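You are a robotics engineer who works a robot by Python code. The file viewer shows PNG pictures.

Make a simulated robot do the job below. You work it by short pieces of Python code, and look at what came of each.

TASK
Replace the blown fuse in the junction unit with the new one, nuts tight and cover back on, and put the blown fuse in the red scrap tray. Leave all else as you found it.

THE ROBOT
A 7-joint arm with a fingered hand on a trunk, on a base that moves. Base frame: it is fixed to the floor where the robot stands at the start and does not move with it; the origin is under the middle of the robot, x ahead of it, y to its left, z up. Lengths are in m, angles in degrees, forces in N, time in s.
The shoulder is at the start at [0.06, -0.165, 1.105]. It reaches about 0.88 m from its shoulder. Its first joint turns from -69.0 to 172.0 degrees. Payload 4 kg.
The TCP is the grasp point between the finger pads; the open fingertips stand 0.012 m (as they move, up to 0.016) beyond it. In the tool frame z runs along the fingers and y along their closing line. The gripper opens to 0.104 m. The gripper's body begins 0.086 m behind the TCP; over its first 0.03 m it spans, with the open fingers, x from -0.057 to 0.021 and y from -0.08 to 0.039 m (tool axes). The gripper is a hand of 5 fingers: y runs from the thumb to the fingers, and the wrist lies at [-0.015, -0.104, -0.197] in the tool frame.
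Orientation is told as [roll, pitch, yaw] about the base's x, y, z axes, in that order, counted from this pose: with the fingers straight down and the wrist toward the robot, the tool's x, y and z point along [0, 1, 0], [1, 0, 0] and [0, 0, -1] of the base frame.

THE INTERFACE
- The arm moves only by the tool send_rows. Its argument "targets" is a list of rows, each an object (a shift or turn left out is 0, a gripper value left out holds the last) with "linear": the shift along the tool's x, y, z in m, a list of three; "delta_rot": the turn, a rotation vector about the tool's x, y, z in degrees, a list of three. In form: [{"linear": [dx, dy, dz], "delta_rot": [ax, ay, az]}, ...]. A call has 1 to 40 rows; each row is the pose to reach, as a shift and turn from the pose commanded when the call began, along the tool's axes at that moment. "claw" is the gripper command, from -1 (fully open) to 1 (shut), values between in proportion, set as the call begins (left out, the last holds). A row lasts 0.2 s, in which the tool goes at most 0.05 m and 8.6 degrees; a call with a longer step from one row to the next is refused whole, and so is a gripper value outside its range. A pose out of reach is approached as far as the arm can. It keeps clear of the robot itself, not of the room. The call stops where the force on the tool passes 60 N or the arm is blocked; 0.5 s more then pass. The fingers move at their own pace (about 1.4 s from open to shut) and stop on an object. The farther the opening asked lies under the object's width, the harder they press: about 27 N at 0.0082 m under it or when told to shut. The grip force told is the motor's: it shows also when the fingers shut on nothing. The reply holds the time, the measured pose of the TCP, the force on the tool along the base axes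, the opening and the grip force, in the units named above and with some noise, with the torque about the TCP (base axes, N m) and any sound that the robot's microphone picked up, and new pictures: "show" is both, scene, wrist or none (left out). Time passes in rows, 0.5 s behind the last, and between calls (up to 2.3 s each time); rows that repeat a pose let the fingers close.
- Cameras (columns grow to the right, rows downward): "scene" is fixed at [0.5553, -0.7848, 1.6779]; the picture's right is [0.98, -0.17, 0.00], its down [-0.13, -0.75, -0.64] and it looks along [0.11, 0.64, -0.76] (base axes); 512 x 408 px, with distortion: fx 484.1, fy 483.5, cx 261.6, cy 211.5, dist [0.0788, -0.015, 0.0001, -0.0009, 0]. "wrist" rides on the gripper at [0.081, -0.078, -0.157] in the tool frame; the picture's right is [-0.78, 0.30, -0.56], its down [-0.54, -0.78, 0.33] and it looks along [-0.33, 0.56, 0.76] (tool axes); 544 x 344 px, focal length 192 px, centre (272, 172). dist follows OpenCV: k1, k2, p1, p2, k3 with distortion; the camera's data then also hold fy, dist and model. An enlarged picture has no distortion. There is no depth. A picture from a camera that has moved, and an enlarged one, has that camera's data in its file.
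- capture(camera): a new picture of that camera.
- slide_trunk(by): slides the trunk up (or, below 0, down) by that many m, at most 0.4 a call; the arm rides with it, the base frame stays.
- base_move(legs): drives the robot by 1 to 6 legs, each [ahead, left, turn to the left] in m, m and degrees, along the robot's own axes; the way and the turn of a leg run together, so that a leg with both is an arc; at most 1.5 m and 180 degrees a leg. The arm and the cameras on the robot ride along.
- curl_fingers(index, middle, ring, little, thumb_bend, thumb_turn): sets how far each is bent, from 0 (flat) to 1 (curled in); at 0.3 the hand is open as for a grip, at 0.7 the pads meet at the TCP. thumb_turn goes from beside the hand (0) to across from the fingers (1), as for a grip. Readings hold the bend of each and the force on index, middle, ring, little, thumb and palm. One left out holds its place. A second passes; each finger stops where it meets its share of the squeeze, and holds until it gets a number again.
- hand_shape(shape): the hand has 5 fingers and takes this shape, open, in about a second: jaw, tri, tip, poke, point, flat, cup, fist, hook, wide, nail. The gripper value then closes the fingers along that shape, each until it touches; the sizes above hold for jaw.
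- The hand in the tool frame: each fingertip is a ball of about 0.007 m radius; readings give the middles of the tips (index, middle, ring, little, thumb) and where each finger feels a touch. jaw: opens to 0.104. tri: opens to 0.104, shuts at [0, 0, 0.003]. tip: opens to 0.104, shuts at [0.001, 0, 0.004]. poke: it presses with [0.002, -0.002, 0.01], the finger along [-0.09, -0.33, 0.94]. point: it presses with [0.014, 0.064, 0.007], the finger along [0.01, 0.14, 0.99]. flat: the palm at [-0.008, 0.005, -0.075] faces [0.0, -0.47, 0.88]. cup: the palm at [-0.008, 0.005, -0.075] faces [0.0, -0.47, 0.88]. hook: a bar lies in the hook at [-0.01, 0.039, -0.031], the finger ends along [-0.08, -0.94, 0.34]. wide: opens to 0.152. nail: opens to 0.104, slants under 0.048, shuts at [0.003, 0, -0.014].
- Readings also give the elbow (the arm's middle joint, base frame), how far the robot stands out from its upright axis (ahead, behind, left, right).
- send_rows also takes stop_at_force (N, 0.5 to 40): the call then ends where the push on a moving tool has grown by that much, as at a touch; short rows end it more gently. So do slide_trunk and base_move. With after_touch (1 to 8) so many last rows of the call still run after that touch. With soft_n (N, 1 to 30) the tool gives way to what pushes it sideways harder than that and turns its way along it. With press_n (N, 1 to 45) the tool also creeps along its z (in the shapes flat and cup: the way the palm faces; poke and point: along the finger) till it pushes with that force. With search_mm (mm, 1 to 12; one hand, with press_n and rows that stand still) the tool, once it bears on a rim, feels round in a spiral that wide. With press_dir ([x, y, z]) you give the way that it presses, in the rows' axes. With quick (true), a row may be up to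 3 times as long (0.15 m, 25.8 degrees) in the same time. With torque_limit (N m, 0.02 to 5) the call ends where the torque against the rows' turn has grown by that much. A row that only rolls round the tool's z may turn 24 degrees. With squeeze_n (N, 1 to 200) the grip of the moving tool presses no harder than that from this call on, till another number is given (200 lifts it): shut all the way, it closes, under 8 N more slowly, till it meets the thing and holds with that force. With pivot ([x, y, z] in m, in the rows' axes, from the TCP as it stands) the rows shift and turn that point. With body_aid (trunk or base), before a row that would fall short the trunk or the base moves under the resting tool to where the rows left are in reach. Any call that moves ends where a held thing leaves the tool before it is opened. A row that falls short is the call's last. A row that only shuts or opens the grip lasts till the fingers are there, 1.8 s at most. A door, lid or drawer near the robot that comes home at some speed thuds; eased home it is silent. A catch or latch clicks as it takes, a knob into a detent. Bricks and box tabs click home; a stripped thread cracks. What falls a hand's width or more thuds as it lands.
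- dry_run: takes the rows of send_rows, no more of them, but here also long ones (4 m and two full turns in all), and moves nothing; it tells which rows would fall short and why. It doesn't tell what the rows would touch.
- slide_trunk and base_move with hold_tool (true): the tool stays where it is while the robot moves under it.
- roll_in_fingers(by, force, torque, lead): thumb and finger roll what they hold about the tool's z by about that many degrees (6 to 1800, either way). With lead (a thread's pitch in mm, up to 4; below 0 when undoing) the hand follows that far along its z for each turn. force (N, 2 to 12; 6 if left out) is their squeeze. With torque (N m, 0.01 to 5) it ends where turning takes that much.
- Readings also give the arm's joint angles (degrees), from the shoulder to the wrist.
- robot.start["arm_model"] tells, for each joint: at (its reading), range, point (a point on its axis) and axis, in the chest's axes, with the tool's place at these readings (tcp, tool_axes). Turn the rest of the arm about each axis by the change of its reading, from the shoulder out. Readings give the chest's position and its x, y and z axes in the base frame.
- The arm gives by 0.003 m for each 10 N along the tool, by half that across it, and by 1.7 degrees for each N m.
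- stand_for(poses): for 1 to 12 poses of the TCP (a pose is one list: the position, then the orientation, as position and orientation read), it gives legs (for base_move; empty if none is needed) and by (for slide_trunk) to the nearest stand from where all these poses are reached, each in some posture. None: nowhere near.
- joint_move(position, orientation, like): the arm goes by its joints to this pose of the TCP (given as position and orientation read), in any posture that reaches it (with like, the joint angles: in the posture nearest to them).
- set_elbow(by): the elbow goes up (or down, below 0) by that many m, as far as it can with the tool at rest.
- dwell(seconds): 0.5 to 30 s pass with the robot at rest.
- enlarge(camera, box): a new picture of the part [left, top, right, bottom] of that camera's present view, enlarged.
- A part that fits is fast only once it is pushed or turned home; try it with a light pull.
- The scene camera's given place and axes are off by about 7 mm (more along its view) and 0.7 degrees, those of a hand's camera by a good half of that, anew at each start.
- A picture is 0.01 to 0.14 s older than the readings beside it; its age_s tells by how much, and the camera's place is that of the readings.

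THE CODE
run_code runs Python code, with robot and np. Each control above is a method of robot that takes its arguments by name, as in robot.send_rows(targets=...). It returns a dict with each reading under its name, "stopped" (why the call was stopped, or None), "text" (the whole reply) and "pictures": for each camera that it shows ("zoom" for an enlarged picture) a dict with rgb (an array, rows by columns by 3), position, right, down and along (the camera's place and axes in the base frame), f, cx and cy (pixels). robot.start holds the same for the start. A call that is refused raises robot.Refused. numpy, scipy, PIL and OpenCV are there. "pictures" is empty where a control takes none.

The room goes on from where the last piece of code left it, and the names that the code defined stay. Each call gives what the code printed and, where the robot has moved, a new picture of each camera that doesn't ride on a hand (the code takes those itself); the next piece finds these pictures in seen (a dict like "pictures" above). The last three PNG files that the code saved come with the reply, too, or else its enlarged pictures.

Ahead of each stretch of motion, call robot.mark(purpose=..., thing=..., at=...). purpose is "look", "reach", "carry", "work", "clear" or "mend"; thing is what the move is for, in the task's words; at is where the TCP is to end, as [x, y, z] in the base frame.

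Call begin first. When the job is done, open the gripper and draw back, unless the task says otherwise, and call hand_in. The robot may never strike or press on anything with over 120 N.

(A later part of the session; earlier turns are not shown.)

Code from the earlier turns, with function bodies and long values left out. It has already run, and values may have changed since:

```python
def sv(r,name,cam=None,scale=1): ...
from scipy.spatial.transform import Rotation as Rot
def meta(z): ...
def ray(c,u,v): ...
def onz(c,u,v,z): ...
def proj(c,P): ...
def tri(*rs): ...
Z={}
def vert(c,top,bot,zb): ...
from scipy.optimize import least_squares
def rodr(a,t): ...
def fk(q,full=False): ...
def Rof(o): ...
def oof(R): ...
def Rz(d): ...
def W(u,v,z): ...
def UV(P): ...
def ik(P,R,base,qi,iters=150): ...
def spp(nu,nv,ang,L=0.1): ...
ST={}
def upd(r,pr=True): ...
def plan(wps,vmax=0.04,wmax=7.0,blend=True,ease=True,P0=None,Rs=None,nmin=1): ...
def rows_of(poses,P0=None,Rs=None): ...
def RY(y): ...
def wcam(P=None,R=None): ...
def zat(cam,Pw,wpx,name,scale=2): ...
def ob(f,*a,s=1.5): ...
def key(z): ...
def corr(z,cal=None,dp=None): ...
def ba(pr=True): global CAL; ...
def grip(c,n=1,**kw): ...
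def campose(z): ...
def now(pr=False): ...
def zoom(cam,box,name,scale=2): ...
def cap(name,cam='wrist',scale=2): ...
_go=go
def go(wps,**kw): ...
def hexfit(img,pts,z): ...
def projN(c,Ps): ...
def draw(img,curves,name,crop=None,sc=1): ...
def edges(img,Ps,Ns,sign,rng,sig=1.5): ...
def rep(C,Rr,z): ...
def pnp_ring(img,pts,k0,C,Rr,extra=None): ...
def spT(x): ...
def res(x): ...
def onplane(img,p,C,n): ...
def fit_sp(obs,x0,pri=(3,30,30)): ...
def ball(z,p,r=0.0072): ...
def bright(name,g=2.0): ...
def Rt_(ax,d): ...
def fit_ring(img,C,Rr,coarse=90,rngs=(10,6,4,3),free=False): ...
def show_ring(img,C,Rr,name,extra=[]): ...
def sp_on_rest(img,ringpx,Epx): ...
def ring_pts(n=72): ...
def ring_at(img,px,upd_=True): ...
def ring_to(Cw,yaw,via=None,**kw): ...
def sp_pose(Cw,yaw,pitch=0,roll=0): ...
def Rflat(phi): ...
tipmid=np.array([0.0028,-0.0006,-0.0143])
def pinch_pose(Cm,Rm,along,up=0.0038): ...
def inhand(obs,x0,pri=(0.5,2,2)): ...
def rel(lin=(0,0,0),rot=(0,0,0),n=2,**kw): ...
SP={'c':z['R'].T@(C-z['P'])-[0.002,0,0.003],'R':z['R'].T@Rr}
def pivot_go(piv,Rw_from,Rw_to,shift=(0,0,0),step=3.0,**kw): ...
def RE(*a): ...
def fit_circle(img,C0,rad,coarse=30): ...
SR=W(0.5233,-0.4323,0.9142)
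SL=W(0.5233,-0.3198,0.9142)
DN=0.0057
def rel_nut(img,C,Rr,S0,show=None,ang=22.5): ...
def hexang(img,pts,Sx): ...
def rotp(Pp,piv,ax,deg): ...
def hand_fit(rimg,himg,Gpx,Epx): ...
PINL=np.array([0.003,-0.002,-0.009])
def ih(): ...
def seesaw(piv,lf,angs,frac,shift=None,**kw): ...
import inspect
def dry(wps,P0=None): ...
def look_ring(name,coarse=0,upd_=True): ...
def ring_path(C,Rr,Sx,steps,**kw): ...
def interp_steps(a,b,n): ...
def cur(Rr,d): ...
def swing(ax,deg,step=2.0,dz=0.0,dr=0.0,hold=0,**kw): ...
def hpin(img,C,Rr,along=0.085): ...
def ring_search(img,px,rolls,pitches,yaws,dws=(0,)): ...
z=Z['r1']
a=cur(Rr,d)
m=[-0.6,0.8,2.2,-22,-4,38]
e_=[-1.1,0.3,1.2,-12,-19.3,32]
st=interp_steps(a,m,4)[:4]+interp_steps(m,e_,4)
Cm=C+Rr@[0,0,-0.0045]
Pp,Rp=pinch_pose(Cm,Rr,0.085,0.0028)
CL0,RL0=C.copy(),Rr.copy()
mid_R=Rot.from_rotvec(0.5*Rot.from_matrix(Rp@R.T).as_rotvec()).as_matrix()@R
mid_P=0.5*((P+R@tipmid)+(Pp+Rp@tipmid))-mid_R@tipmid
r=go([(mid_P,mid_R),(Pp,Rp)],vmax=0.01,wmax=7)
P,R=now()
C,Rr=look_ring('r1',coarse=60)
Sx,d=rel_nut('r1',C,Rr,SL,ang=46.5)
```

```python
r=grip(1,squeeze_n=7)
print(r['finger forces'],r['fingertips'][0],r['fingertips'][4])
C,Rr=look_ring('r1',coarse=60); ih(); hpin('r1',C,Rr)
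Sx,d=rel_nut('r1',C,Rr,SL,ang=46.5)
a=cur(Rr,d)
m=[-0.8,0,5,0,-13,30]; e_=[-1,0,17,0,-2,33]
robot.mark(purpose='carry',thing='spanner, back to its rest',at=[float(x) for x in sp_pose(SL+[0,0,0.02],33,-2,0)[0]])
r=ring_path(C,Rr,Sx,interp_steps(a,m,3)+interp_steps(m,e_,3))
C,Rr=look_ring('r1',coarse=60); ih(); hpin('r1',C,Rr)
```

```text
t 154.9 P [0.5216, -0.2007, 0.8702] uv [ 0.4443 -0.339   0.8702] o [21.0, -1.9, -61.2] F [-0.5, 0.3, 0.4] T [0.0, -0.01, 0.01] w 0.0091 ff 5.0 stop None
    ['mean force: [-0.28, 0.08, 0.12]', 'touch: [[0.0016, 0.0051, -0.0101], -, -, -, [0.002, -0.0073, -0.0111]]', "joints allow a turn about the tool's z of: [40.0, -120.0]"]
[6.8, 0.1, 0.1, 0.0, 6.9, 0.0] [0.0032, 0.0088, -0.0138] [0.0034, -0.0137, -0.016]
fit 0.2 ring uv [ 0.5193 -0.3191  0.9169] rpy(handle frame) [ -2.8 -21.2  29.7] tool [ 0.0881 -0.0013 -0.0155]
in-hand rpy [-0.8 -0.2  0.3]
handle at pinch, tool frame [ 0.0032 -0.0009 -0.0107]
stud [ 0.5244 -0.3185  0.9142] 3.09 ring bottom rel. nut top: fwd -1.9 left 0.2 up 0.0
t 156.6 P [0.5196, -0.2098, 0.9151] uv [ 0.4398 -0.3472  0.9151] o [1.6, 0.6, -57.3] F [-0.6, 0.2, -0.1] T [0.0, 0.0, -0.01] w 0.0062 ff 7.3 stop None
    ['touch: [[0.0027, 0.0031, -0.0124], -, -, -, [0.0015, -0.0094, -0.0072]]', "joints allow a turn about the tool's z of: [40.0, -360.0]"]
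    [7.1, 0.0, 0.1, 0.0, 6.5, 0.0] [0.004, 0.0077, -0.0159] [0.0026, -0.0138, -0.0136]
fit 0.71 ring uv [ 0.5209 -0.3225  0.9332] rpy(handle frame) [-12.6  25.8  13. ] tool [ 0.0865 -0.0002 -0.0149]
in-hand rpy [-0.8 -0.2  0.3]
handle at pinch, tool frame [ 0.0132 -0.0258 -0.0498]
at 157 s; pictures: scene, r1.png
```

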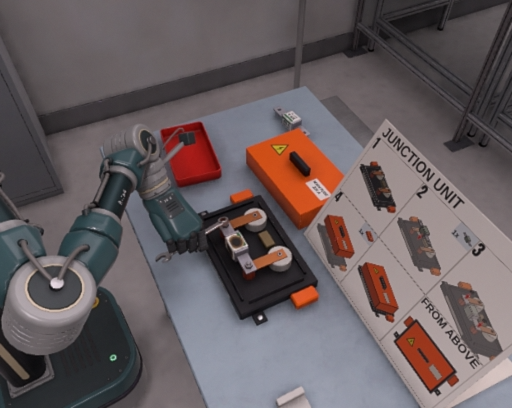

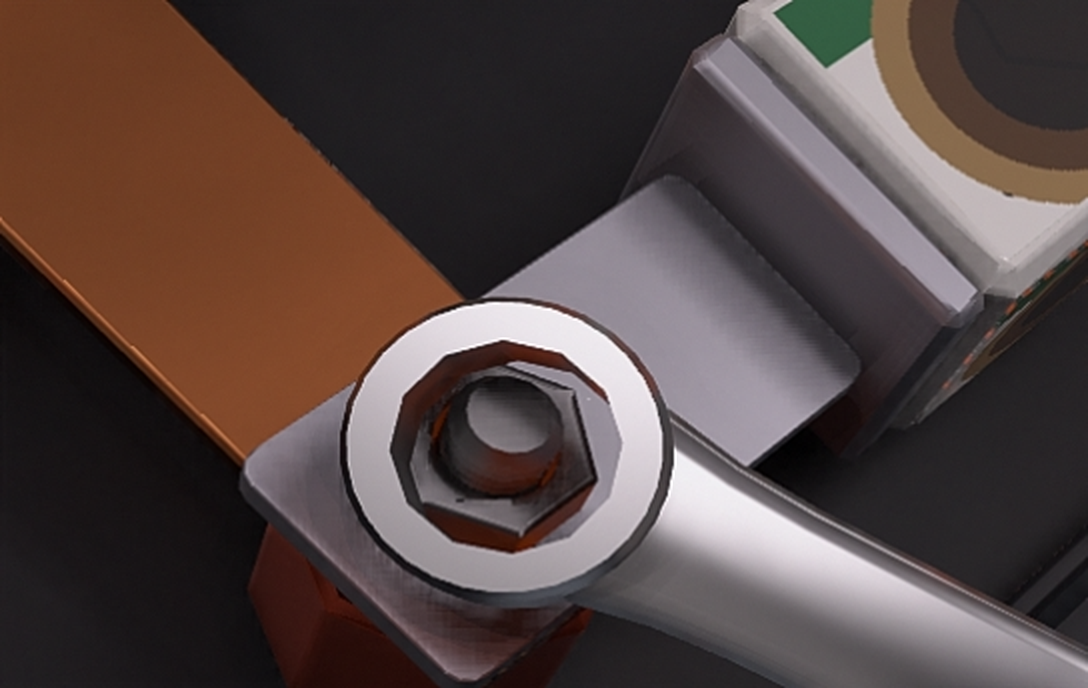

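```python
C,Rr=ring_search('r1',(506,446),(-15,-25,-35),(0,8),(33,),(0,0.006))
z=Z['r1']; SP.update(c=z['R'].T@(C-z['P']),R=z['R'].T@Rr); ih(); hpin('r1',C,Rr)
Sx,d=rel_nut('r1',C,Rr,SL,show='r1s',ang=46.5)
```

```text
fit 0.29 ring uv [ 0.5202 -0.315   0.9211] rpy(handle frame) [-18.1   8.4  34.8] tool [ 0.0876 -0.0075 -0.0026]
in-hand rpy [-18.5  10.    2.1]
handle at pinch, tool frame [ 0.0033 -0.0029 -0.0131]
stud [ 0.5232 -0.3199  0.9142] 3.0 ring bottom rel. nut top: fwd -2.5 left 2.8 up 4.1
at 157 s; pictures: r1s.png
```

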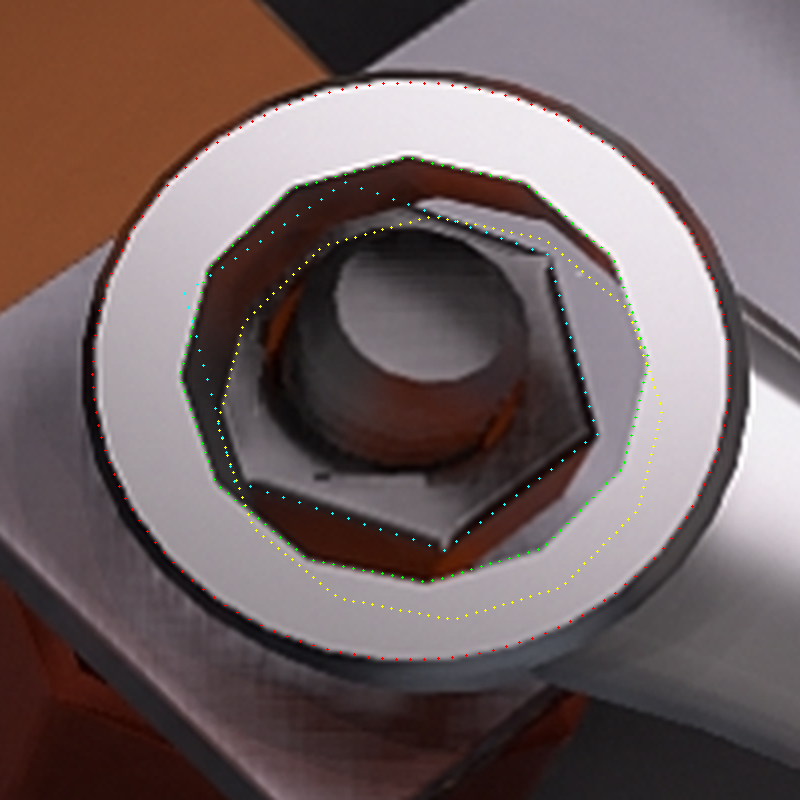

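```python
a=cur(Rr,d)
m=[-0.3,0.3,5,-17,7,35]; e_=[-0.5,0,19,-12,0,38]
robot.mark(purpose='carry',thing='spanner, back to its rest',at=[float(x) for x in sp_pose(SL+[0,0,0.022],38,0,-12)[0]])
r=ring_path(C,Rr,Sx,interp_steps(a,m,2)+interp_steps(m,e_,3))
C,Rr=look_ring('r1',coarse=60); ih(); hpin('r1',C,Rr)
```

```text
t 158.0 P [0.5251, -0.2131, 0.9177] uv [ 0.4442 -0.3519  0.9177] o [9.9, 7.0, -54.2] F [-0.7, -0.5, -0.6] T [-0.03, 0.0, -0.03] w 0.0052 ff 6.9 stop None
    ['touch: [[0.0042, 0.0034, -0.0122], -, -, -, [0.002, -0.0084, -0.0069]]', "joints allow a turn about the tool's z of: [50.0, -360.0]"]
    [8.0, 0.0, 0.0, 0.0, 8.0, 0.0] [0.0044, 0.0079, -0.0142] [0.0031, -0.0133, -0.0139]
fit 0.1 ring uv [ 0.5232 -0.3169  0.9349] rpy(handle frame) [-12.4  -0.8  38. ] tool [ 0.0876 -0.0074 -0.0005]
in-hand rpy [-18.8   9.4   2.4]
handle at pinch, tool frame [ 0.0032 -0.0024 -0.0101]
at 158 s; pictures: scene, r1.png
```

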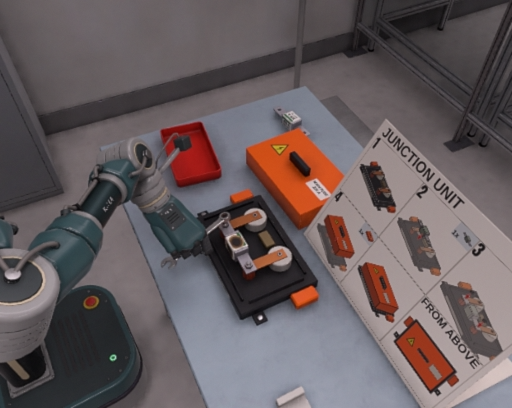

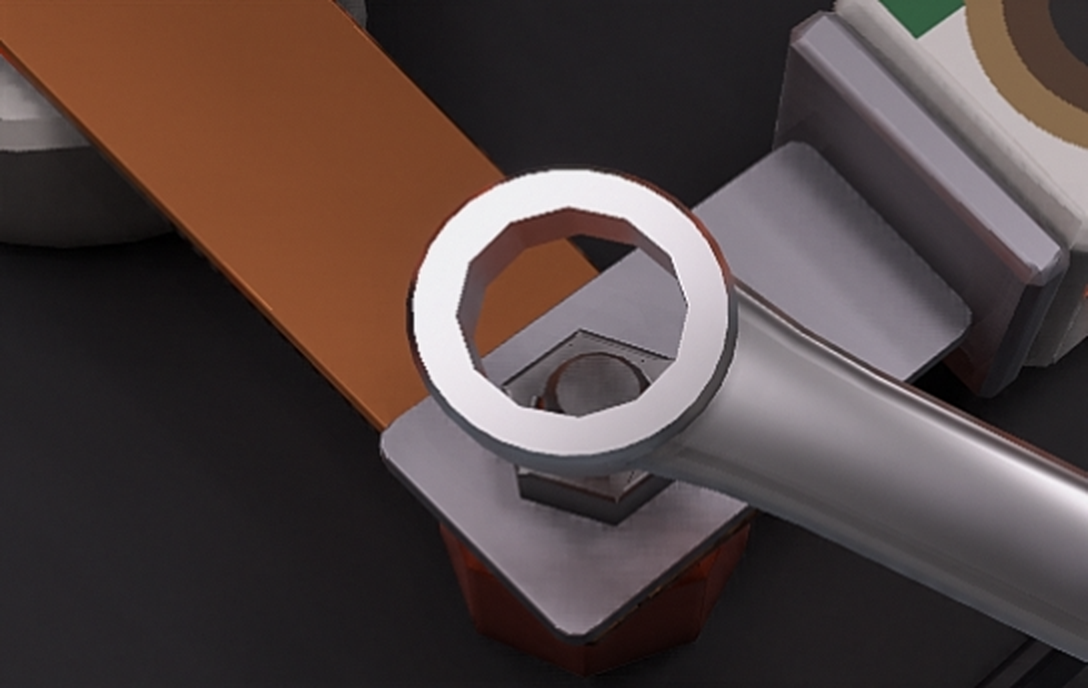

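```python
REST=W(0.4856,-0.6406,0.8744)
w1=sp_pose(W(0.50,-0.46,0.945),76,0,-12); w2=sp_pose(W(0.4856,-0.63,0.912),104,0,-11); w3=sp_pose(REST+[0,0,0.008],106.3,0,-10)
now(); dry([w1,w2,w3])
robot.mark(purpose='carry',thing='spanner, back to its rest',at=[float(x) for x in w3[0]])
r=go([w1,w2,w3],vmax=0.04,wmax=7.5)
print(r['finger forces'],r['fingertips'][0],r['fingertips'][4])
C,Rr=look_ring('r1',coarse=60); ih(); hpin('r1',C,Rr)
cap('w0')
```

```text
3 every row is in reach
fingertips at the last pose, as now bent (base frame): [[0.684, -0.557, 0.88], [0.685, -0.576, 0.923], [0.688, -0.594, 0.927], [0.69, -0.606, 0.93], [0.663, -0.563, 0.883]]
t 161.4 P [0.6771, -0.5626, 0.8669] uv [ 0.492  -0.73    0.8669] o [9.1, 8.7, 14.2] F [0.5, -0.6, -1.6] T [0.0, 0.0, -0.02] w 0.0051 ff 6.8 stop None
    ['touch: [[0.0016, 0.0044, -0.0083], -, -, -, [-0.0011, -0.0084, -0.0075]]', "joints allow a turn about the tool's z of: [120.0, 0.0]"]
    err mm [ 5.6 -1.3 -0.3] q [45.1, 72.3, -59.9, 21.3, 127.7, -63.2, -57.6]
    settled err mm [ 4.3 -1.9  0.1] [ 0.1  -0.39  0.27]
[9.8, 0.0, 0.0, 0.0, 7.3, 0.0] [0.003, 0.0099, -0.0122] [0.0021, -0.0129, -0.0148]
fit 0.72 ring uv [ 0.4872 -0.6445  0.8778] rpy(handle frame) [-40.5 -21.6  90.4] tool [ 0.086  -0.0081  0.0041]
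in-hand rpy [-18.8   9.4   2.4]
handle at pinch, tool frame [ 0.005  -0.0182  0.0282]
at 161 s; pictures: scene, r1.png, w0.png
```

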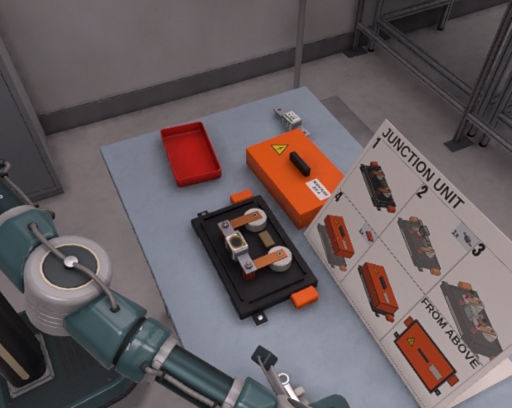

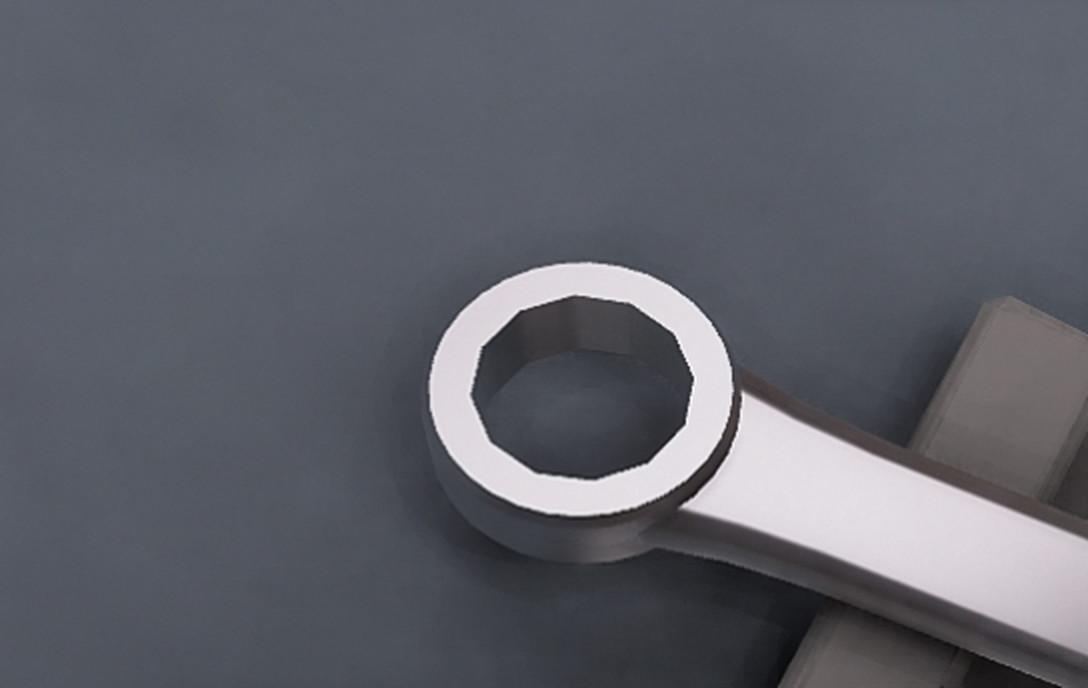

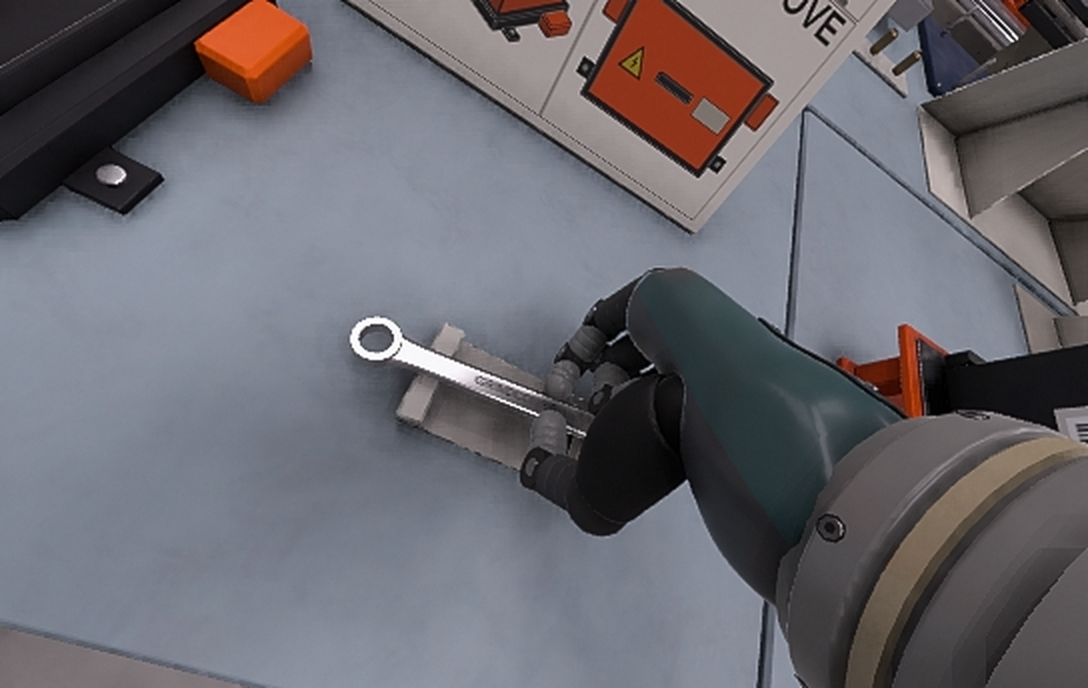

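```python
C,Rr=ring_search('r1',(582,386),(0,10),(0,6),(106,),(0,0.006))
z=Z['r1']; SP.update(c=z['R'].T@(C-z['P']),R=z['R'].T@Rr); ih(); hpin('r1',C,Rr)
Cm=C+Rr@[0,0,-0.0045]
for al in (0.03,0.085,0.12): print(al,UV(Cm+Rr@[-al,0,0]))
```

```text
fit 0.08 ring uv [ 0.4862 -0.6448  0.8738] rpy(handle frame) [  5.5   4.3 109.8] tool [ 0.085  -0.0085  0.0081]
in-hand rpy [-2.5 14.1  5. ]
handle at pinch, tool frame [ 0.0018 -0.0009 -0.0082]
0.03 [ 0.4876 -0.675   0.8716]
0.085 [ 0.4909 -0.7298  0.8757]
0.12 [ 0.493  -0.7646  0.8784]
at 161 s; pictures: none, as the robot has not moved
```

```python
tg=sp_pose(W(0.4862,-0.6445,0.8746),106.8,0,1)
robot.mark(purpose='carry',thing='spanner, back on its rest',at=[float(x) for x in tg[0]])
r=go([tg],vmax=0.006,wmax=3,nmin=2)
robot.mark(purpose='clear',thing='spanner',at=[float(x) for x in tg[0]])
r=grip(0.5)
C,Rr=look_ring('r1',coarse=60); ih(); hpin('r1',C,Rr)
cap('w0')
```

```text
t 165.4 P [0.6727, -0.5632, 0.8596] uv [ 0.4876 -0.7294  0.8596] o [13.4, 4.8, 11.7] F [-0.7, -0.9, 1.7] T [0.01, 0.01, 0.0] w 0.0061 ff 7.6 stop None
    ['touch: [[0.0041, 0.0037, -0.0089], -, -, -, [0.0042, -0.0084, -0.0071]]', "joints allow a turn about the tool's z of: [0.0, 0.0]"]
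    err mm [ 0.5  0.1 -2. ] q [46.2, 60.5, 56.4, 8.0, 19.5, -74.6, -65.7]
    settled err mm [-0.1 -0.8 -1.3] [-0.48  0.14 -0.27]
t 167.0 P [0.6723, -0.5631, 0.8593] uv [ 0.4872 -0.7292  0.8593] o [13.5, 4.9, 11.9] F [0.5, -0.2, 0.3] T [-0.01, -0.04, 0.01] w 0.026 ff 0.0 stop None
    ['mean force: [0.25, 0.0, 0.26]', "joints allow a turn about the tool's z of: [0.0, 0.0]"]
fit 0.08 ring uv [ 0.487  -0.6444  0.8735] rpy(handle frame) [  1.9   0.1 105.6] tool [ 0.0862 -0.0079  0.0071]
in-hand rpy [-2.1 13.9  4. ]
handle at pinch, tool frame [ 0.0028 -0.0019 -0.0089]
at 167 s; pictures: scene, r1.png, w0.png
```

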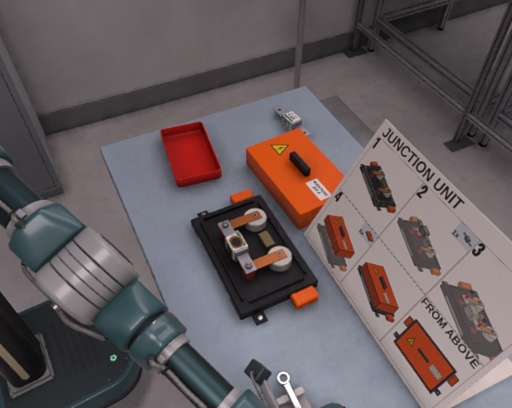

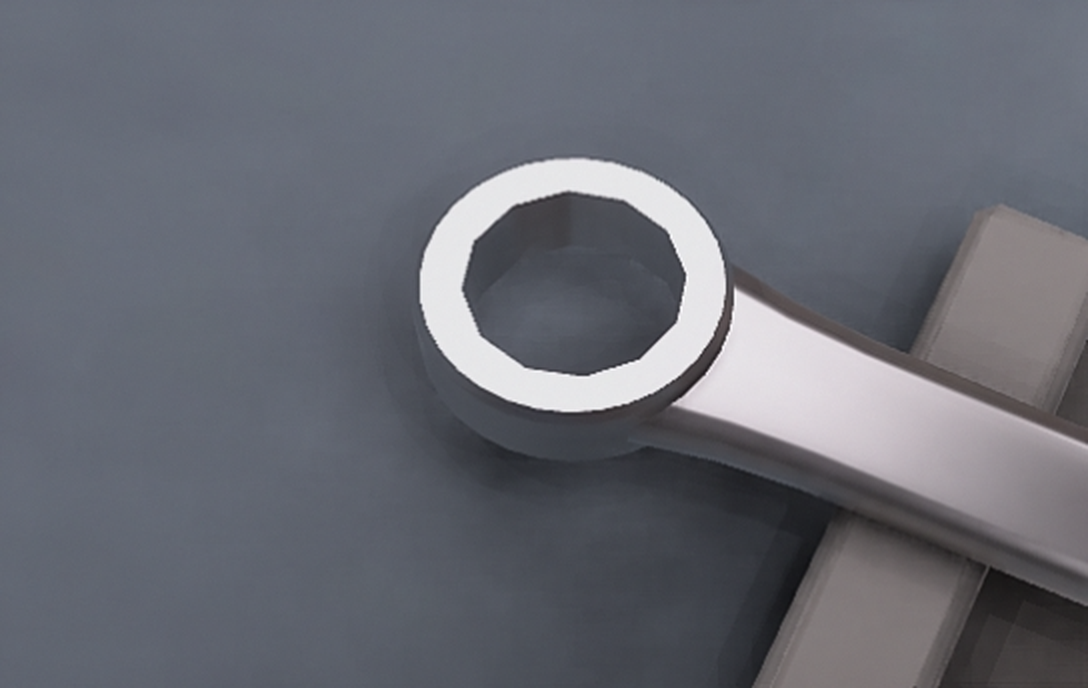

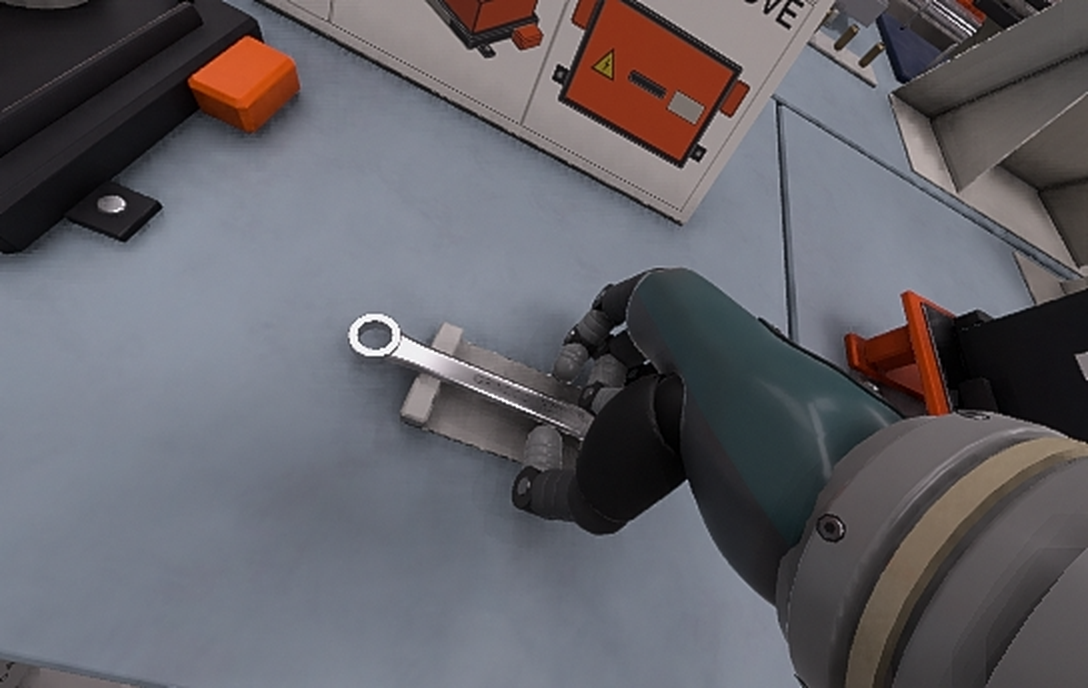

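```python
SPREST=(C.copy(),Rr.copy())
print(ST['r']['elbow'],ST['r']['joint angles'],ST['r']['chest position'])
RH0=RY(16.3)
TIPC=np.array([0.0026,-0.0004,0])
def nut_pose(S_,ztcp,R=RH0):
    P=np.array([S_[0],S_[1],ztcp])-R@TIPC; return P,R
P,R=now()
w1=(P+[-0.004,0.006,0.05],RE(0,0,0)@Rof([7,3,14])); w2=nut_pose(SR+[0,-0.02,0],0.94); w3=nut_pose(SR,0.914)
ps=plan([w1,w2,w3],0.04,7)
print(robot.dry_run(targets=rows_of(ps))['text'])
rr=ST['r']; base=(rr['chest position'][0],rr['chest position'][1],rr['robot x, y, heading'][2],rr['chest position'][2])
q=np.radians(rr['joint angles'])
for p_,R_ in ps:
    q,e,mg=ik(p_,R_,base,q); pts=fk(q,True)[2]; el=Rz(base[2])@pts[3]+[base[0],base[1],base[3]]
    print(np.degrees(q).round(0),round(e,4),el.round(3))
```

```text
[0.3933, -0.4033, 1.1476] [46.3, 60.6, 56.4, 7.8, 19.5, -74.6, -65.7] [0.0699, -0.0279, 1.2451]
would fall short: row 1, 2, 3, 4, 5, 6, 7, 8, 9, 10, 11, 12, 13, 14, 15, 16, 17, 18, 19, 20, 21, 22, 23, 24, 25, 26, 27, 28, 29, 30, 31, 32, 33 (row 1: the arm is stretched; short by 0.001 m and 3.0 degrees; the last pose is in reach with the trunk moved by -0.35 m; with body_aid the robot looks for a place from which the rows are in reach)
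fingertips at the last pose, as now bent (base frame): [[0.606, -0.276, 0.9], [0.639, -0.271, 0.872], [0.652, -0.284, 0.866], [0.66, -0.293, 0.861], [0.642, -0.255, 0.907]]
[ 43.  61.  31.  10.  42. -75. -61.] 0.0045 [ 0.397 -0.405  1.144]
[ 43.  62.   3.  13.  62. -77. -54.] 0.0141 [ 0.399 -0.403  1.144]
[ 44.  62.  -4.  16.  61. -79. -50.] 0.0217 [ 0.403 -0.4    1.145]
[ 47.  61.  -6.  17.  55. -82. -47.] 0.0294 [ 0.41  -0.394  1.146]
[ 50.  59.  -7.  18.  47. -85. -45.] 0.0389 [ 0.418 -0.386  1.147]
[ 52.  58.  -8.  18.  40. -89. -44.] 0.0496 [ 0.426 -0.378  1.148]
[ 54.  56.  -9.  18.  33. -92. -43.] 0.061 [ 0.433 -0.369  1.148]
[ 55.  55. -10.  18.  28. -96. -43.] 0.0727 [ 0.439 -0.361  1.147]
[ 56.  53. -11.  18.  22. -99. -43.] 0.0847 [ 0.444 -0.353  1.145]
[  56.   52.  -13.   18.   18. -102.  -44.] 0.0967 [ 0.448 -0.345  1.142]
[  56.   50.  -14.   18.   13. -105.  -45.] 0.1087 [ 0.452 -0.338  1.138]
[  56.   49.  -16.   18.    9. -108.  -46.] 0.1203 [ 0.454 -0.331  1.134]
[  55.   47.  -17.   18.    5. -111.  -48.] 0.1316 [ 0.456 -0.324  1.128]
[  54.   46.  -19.   18.    1. -114.  -50.] 0.1422 [ 0.457 -0.318  1.122]
[  53.   45.  -20.   18.   -3. -115.  -52.] 0.151 [ 0.457 -0.312  1.114]
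[  52.   44.  -20.   18.   -8. -115.  -55.] 0.1598 [ 0.456 -0.306  1.106]
[  50.   42.  -20.   18.  -14. -115.  -59.] 0.1688 [ 0.454 -0.3    1.097]
[  49.   41.  -19.   18.  -20. -115.  -62.] 0.1773 [ 0.452 -0.294  1.086]
[  46.   39.  -18.   18.  -28. -115.  -67.] 0.1847 [ 0.447 -0.289  1.076]
[  44.   38.  -15.   18.  -36. -115.  -71.] 0.1905 [ 0.442 -0.284  1.064]
[  42.   36.  -13.   18.  -44. -115.  -76.] 0.1941 [ 0.435 -0.28   1.053]
[  39.   35.  -10.   18.  -54. -115.  -81.] 0.1952 [ 0.428 -0.278  1.041]
[  37.   34.   -8.   18.  -63. -115.  -86.] 0.1934 [ 0.419 -0.276  1.031]
[  34.   33.   -6.   18.  -73. -115.  -92.] 0.1888 [ 0.41  -0.276  1.021]
[  32.   32.   -4.   18.  -82. -115.  -96.] 0.1807 [ 0.403 -0.273  1.013]
[  33.   29.    2.   18.  -88. -115.  -95.] 0.1767 [ 0.406 -0.258  1.009]
[  34.   26.    8.   18.  -96. -115.  -94.] 0.1788 [ 0.409 -0.241  1.006]
[  35.   23.   14.   18. -103. -115.  -93.] 0.1856 [ 0.412 -0.223  1.003]
[  37.   20.   20.   18. -110. -115.  -93.] 0.1965 [ 0.415 -0.205  1.002]
[  38.   16.   25.   18. -117. -115.  -92.] 0.2109 [ 0.417 -0.186  1.001]
[  39.   13.   29.   18. -122. -115.  -92.] 0.2282 [ 0.418 -0.166  1.001]
[  39.   10.   32.   18. -124. -115.  -90.] 0.2398 [ 0.414 -0.153  0.998]
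[  39.    9.   34.   18. -125. -115.  -89.] 0.2438 [ 0.412 -0.148  0.996]
at 167 s; pictures: scene
```

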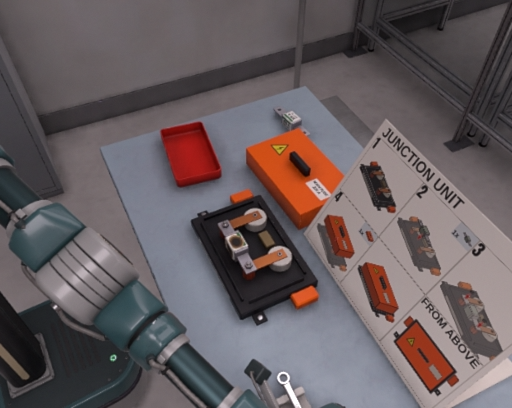

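```python
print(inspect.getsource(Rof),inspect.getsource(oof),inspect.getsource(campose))
R0=np.array([[0,1,0],[1,0,0],[0,0,-1.]]).T
P,R=now(True); print(ST['r']['orientation'])
RH0=RY(16.3)
def nut_pose(S_,ztcp,R=None):
    R=RH0 if R is None else R
    P=np.array([S_[0],S_[1],ztcp])-R@TIPC; return P,R
w1=(P+[-0.004,0.006,0.05],Rof([7,3,14])); w2=nut_pose(SR+[0,-0.02,0],0.94); w3=nut_pose(SR,0.914)
ps=plan([w1,w2,w3],0.04,7)
print(robot.dry_run(targets=rows_of(ps))['text'])
q=np.radians(rr['joint angles'])
for p_,R_ in ps:
    q,e,mg=ik(p_,R_,base,q); pts=fk(q,True)[2]; el=Rz(base[2])@pts[3]+[base[0],base[1],base[3]]
    print(np.degrees(q).round(0),round(e,4),el.round(3))
```

```text
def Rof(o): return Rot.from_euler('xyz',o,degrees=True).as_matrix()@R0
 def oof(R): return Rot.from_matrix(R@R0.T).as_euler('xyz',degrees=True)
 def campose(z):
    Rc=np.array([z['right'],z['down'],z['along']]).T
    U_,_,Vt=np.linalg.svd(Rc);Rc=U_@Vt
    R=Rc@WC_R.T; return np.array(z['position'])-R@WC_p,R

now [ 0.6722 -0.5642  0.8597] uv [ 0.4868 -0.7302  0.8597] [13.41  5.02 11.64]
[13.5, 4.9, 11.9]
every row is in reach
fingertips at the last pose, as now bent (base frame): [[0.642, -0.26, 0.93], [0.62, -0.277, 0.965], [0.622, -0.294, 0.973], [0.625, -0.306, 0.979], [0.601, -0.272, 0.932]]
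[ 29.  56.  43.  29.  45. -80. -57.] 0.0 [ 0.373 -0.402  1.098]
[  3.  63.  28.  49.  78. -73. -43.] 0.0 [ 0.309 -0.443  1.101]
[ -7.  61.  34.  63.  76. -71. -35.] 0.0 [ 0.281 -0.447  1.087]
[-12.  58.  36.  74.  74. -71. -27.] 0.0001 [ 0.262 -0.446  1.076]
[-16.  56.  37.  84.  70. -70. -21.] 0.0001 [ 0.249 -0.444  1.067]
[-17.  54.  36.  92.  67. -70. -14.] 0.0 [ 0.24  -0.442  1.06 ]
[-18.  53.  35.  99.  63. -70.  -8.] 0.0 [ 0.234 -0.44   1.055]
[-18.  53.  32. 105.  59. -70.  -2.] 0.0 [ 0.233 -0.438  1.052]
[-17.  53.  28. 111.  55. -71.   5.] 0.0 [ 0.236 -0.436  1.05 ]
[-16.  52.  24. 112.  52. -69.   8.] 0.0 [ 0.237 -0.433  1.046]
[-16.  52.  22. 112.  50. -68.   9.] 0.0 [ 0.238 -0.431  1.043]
at 167 s; pictures: scene
```

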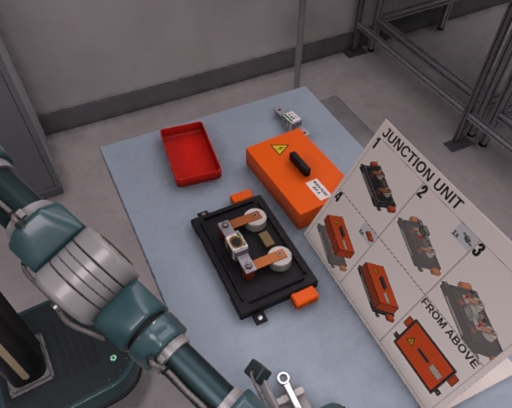

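```python
robot.mark(purpose='reach',thing='right nut',at=[float(x) for x in w3[0]])
r=go([w1,w2,w3],vmax=0.04,wmax=7)
print(r['elbow'],r['fingertips'][0],r['fingertips'][4])
zat('wrist',SR-[0,0,0.005],90,'n1')
Sx,rad=fit_circle('n1',SR,0.003,60); z=Z['n1']; print(UV(Sx),rad,'stud in tool',(z['R'].T@(Sx-z['P'])).round(4))
cap('w0')
```

```text
t 169.8 P [0.6221, -0.2674, 0.9169] uv [ 0.522  -0.4313  0.9169] o [0.1, 0.0, 16.4] F [0.0, 0.2, 0.0] T [-0.01, 0.0, 0.0] w 0.026 ff 0.1 stop None
    ["joints allow a turn about the tool's z of: [240.0, -190.0]"]
    err mm [-2.6  3.   2.9] q [13.9, 10.9, 43.5, 113.0, 22.2, -100.4, -31.5]
    settled err mm [-2.2  2.9  2.4] [ 0.29 -0.02  0.09]
[0.2933, -0.198, 0.9217] [0.0025, 0.0204, -0.014] [0.0019, -0.0205, -0.0143]
[ 0.5243 -0.4323  0.9142] 0.0030156479848200265 stud in tool [-0.0008  0.0018  0.0022]
at 170 s; pictures: scene, n1.png, w0.png
```

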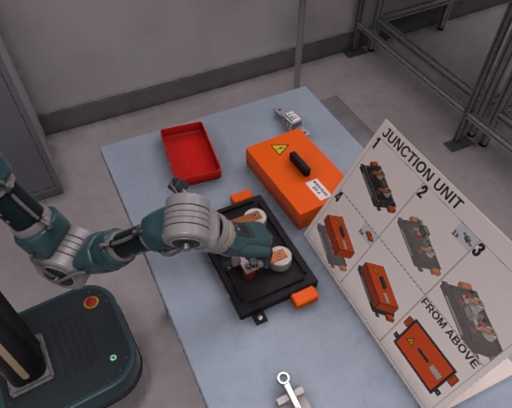

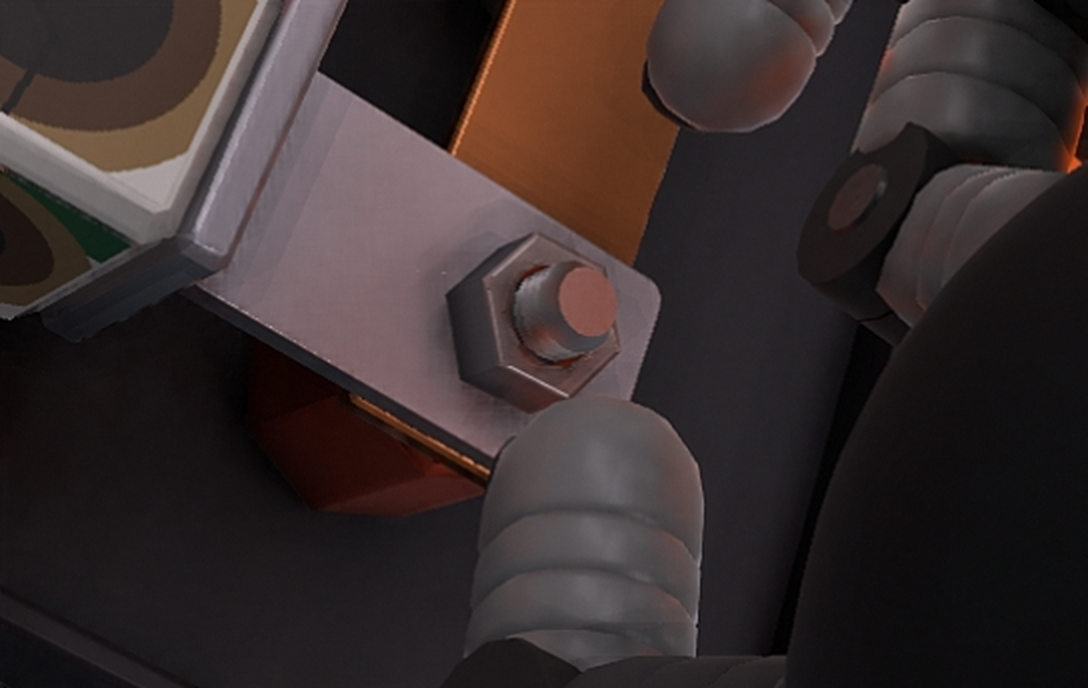

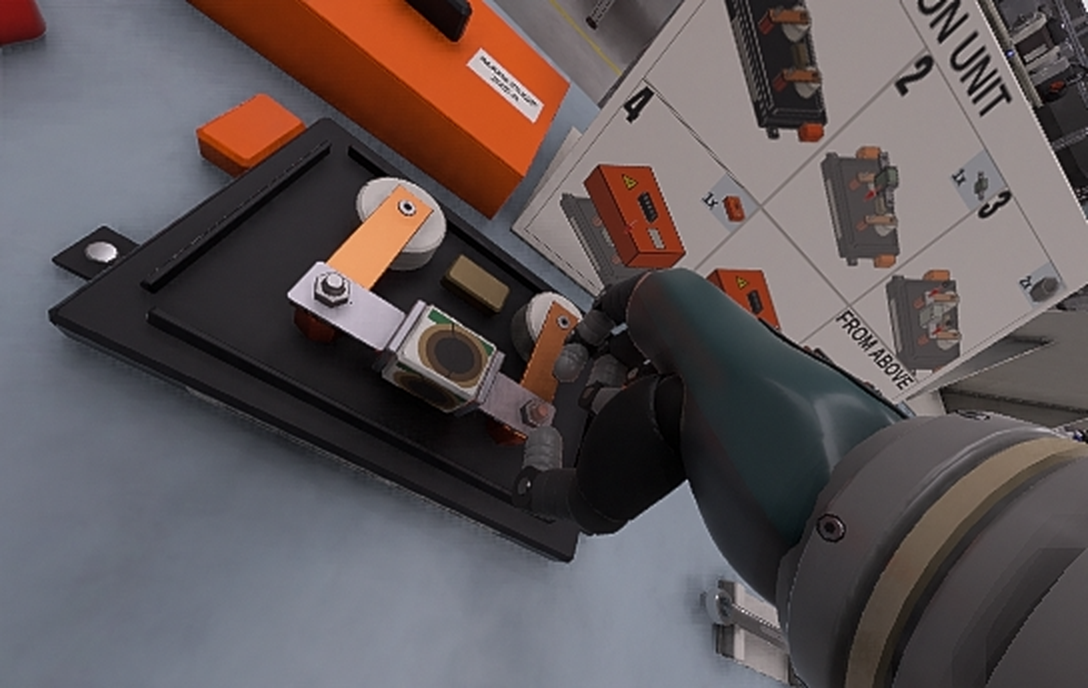

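```python
def locate(pts,rads,wpx=70,coarse=60,pr=True):
    """hand offset (true - read) from known round marks; returns corrected P,R"""
    obs=[]
    for i,(p,rad) in enumerate(zip(pts,rads)):
        zat('wrist',p,wpx,'m%d'%i); z=Z['m%d'%i]; Cx,r_=fit_circle('m%d'%i,p,rad,coarse); c=corr(z)
        dv=Cx-c['position']; dv/=np.linalg.norm(dv); obs.append((p,z['R'].T@dv,z['R'].T@(c['position']-z['P']),r_,UV(Cx)))
    P,R=now()
    def res(x):
        Rn=Rot.from_rotvec(x[3:]).as_matrix()@R; out=[]
        for p,dv,cp,r_,_ in obs:
            w=Rn.T@(p-(P+x[:3]))-cp; out.append((w/np.linalg.norm(w)-dv)/0.001)
        return np.r_[np.concatenate(out),x[:3]/0.002,x[3:]/0.003]
    s=least_squares(res,np.zeros(6),x_scale=1e-3)
    if pr: print([(o[4],round(o[3]*1e3,2)) for o in obs],'\n offset mm',(s.x[:3]*1e3).round(1),np.degrees(s.x[3:]).round(2),'res',s.fun[:3*len(obs)].round(1))
    return P+s.x[:3],Rot.from_rotvec(s.x[3:]).as_matrix()@R,P,R
Pt,Rt,P,R=locate([SR,SL],[0.003,0.003])
print('stud in tool',(Rt.T@(SR-Pt)).round(4))
```

```text
[(array([ 0.5242, -0.4322,  0.9142]), np.float64(2.96)), (array([ 0.524 , -0.3202,  0.9142]), np.float64(2.97))] 
 offset mm [-1.2 -0.1  0.6] [ 0.03  0.01 -0.06] res [-0.1 -0.3  0.1  0.1  0.2 -0.1]
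stud in tool [-0.001   0.002   0.0028]
at 170 s; pictures: m0.png, m1.png
```

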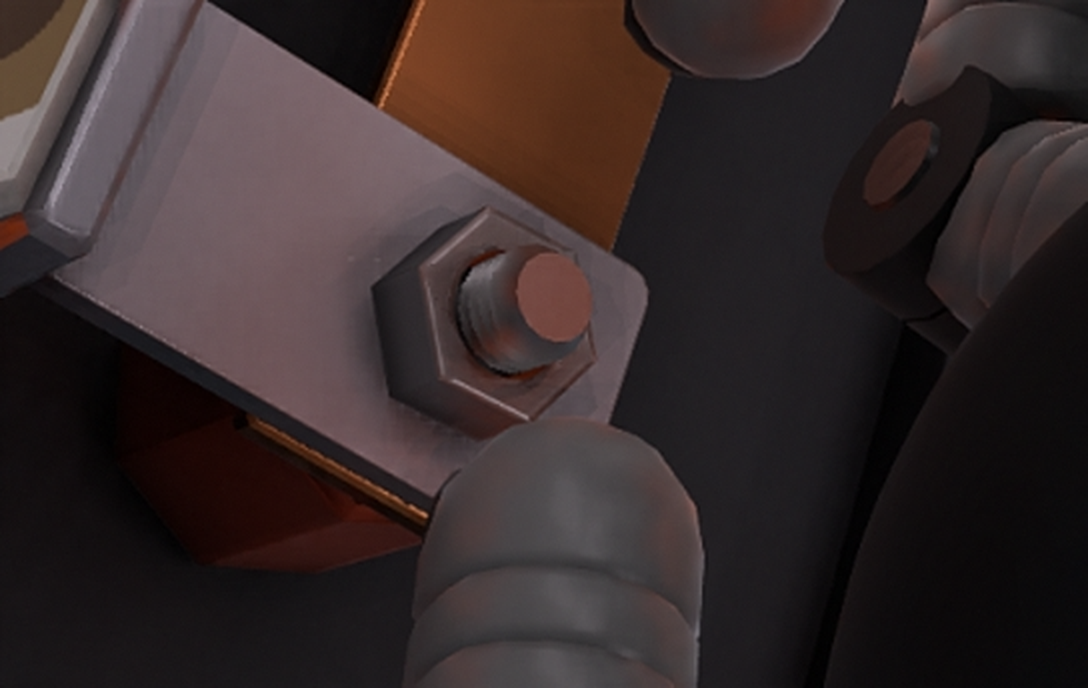

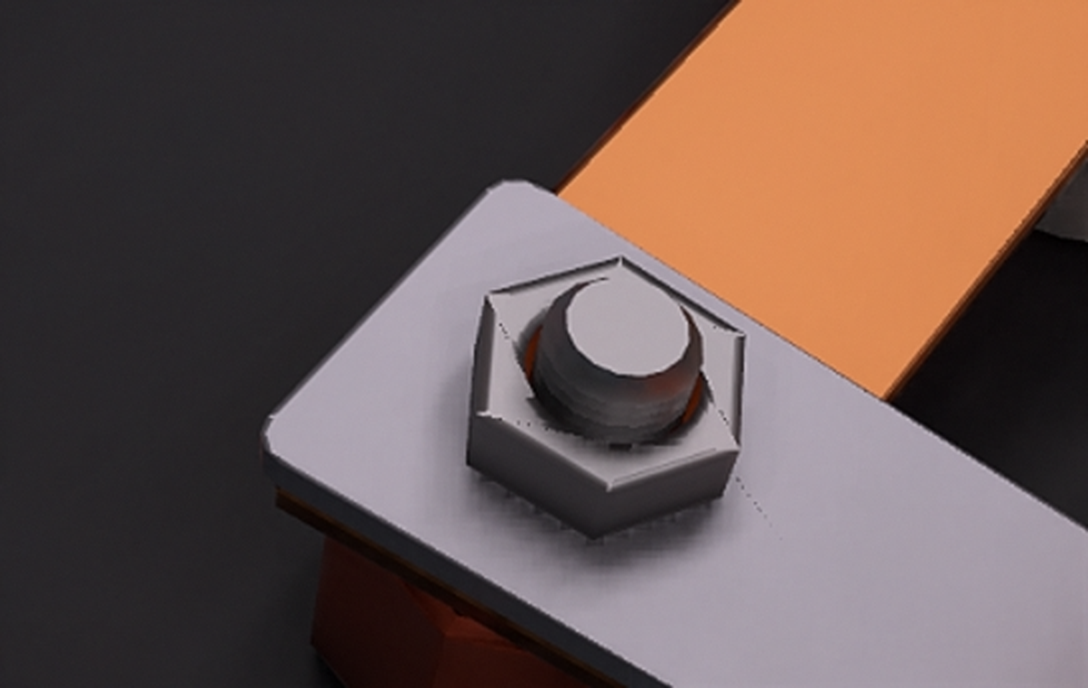

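```python
GRIPN=np.array([0.003,-0.0005,-0.0178])   # stud top in the tool frame for gripping a seated nut
def to_stud(S_,Pt,Rt,P,R,want,Rw=None,via=0.0,**kw):
    Rw=RH0 if Rw is None else Rw
    Pn=S_-Rw@want+(P-Pt); Rn=R@Rt.T@Rw
    w=[(Pn+[0,0,via],Rn)] if via else []
    ST['P'],ST['R']=P.copy(),R.copy()
    return _go(w+[(Pn,Rn)],**kw)
robot.mark(purpose='reach',thing='right nut',at=[float(x) for x in SR-RH0@GRIPN])
r=to_stud(SR,Pt,Rt,P,R,GRIPN,via=0.012,vmax=0.007,stop_at_force=4)
Pt,Rt,P,R=locate([SR,SL],[0.003,0.003])
print('stud in tool',(Rt.T@(SR-Pt)).round(4))
```

```text
t 171.6 P [0.6245, -0.2704, 0.8963] uv [ 0.5235 -0.4348  0.8963] o [0.2, 0.0, 16.4] F [0.4, -0.4, -0.9] T [0.01, 0.0, 0.02] w 0.026 ff 0.0 stop None
    ["joints allow a turn about the tool's z of: [240.0, -190.0]"]
    err mm [-1.6  0.3  0.5] q [10.6, 12.1, 42.2, 110.7, 24.6, -95.7, -30.3]
[(array([ 0.5247, -0.4363,  0.9142]), np.float64(3.02)), (array([ 0.5231, -0.3208,  0.9142]), np.float64(2.97))] 
 offset mm [ 0.5  2.1 -3.7] [ 0.21  0.06 -0.41] res [ 0.2 -1.2  0.9 -0.2  1.1 -0.6]
stud in tool [ 0.0022 -0.001  -0.0214]
at 172 s; pictures: scene, m0.png, m1.png
```

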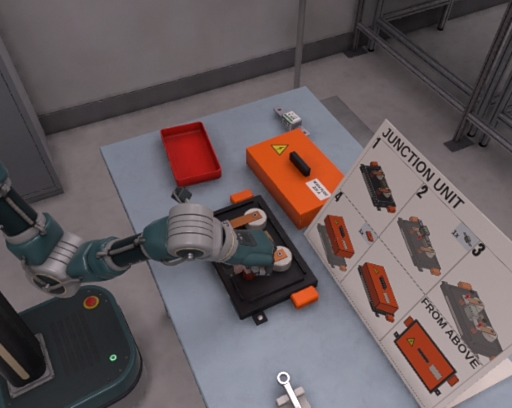

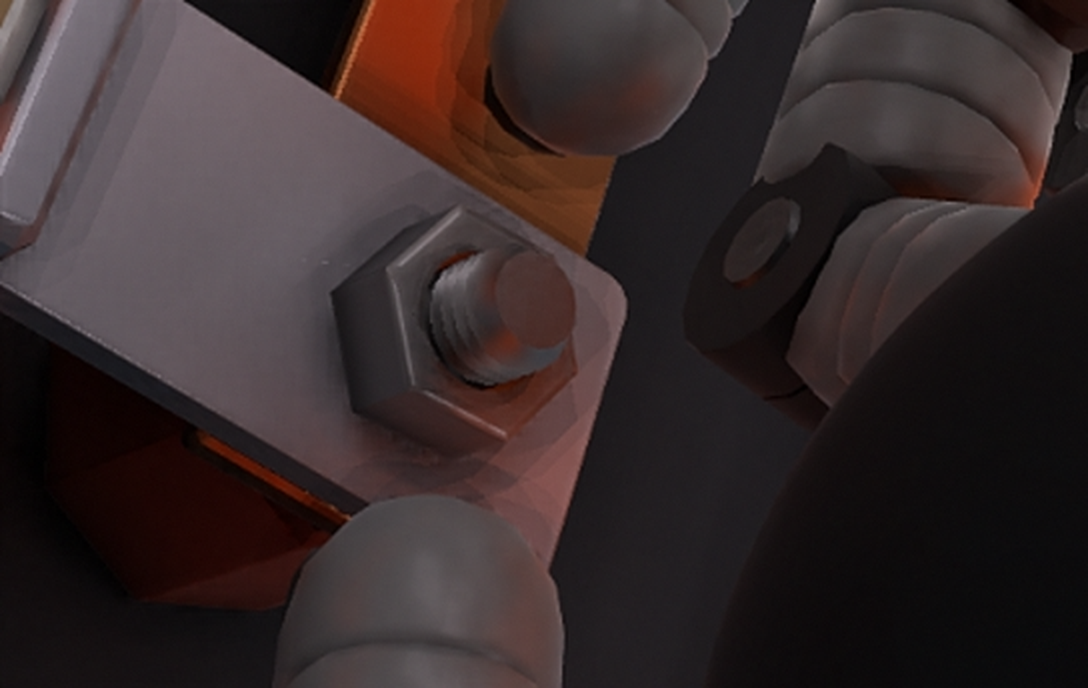

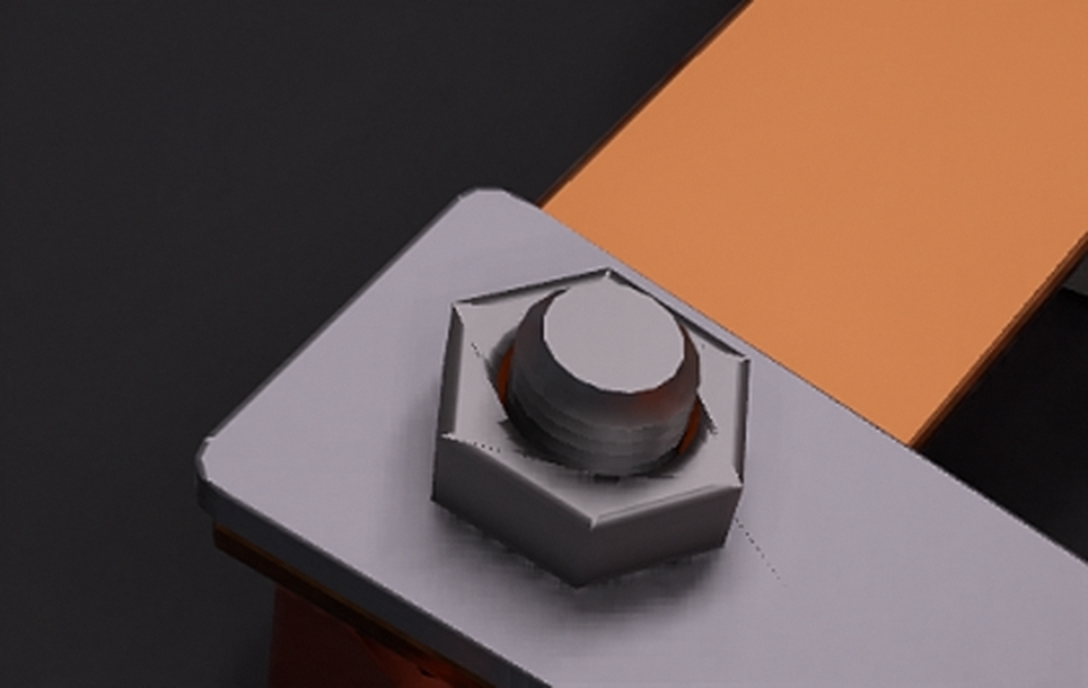

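```python
z=Z['m0']; c=corr(z); print(proj(c,SR), UV(onz(c,535,298,SR[2])))
Sx=onz(c,535,298,SR[2]); Sx,r_=fit_circle('m0',Sx,0.003,4); print(UV(Sx),r_, 'in tool',(z['R'].T@(Sx-z['P'])).round(4))
print(UV(z['P']),UV(Z['m1']['P']),UV(P))
a=np.radians(46+60*np.arange(7)); hx=np.stack([np.cos(a),np.sin(a),0*a],1)*0.00742
hexl=np.concatenate([np.linspace(hx[i],hx[i+1],14) for i in range(6)])
t=np.linspace(0,2*np.pi,40); circ=np.stack([np.cos(t),np.sin(t),0*t],1)
draw('m0',[(Sx+0.003*circ,'lime'),(Sx-[0,0,DN]+hexl,'cyan'),(Sx-[0,0,DN+0.0065]+hexl,'yellow')],'m0s')
```

```text
[529.2414 294.817 ] [ 0.5233 -0.4327  0.9142]
[ 0.5233 -0.4329  0.9142] 0.002968981086985082 in tool [ 0.0034  0.     -0.0176]
[ 0.5233 -0.4362  0.8965] [ 0.5233 -0.4362  0.8965] [ 0.5233 -0.4362  0.8965]
at 172 s; pictures: m0s.png
```

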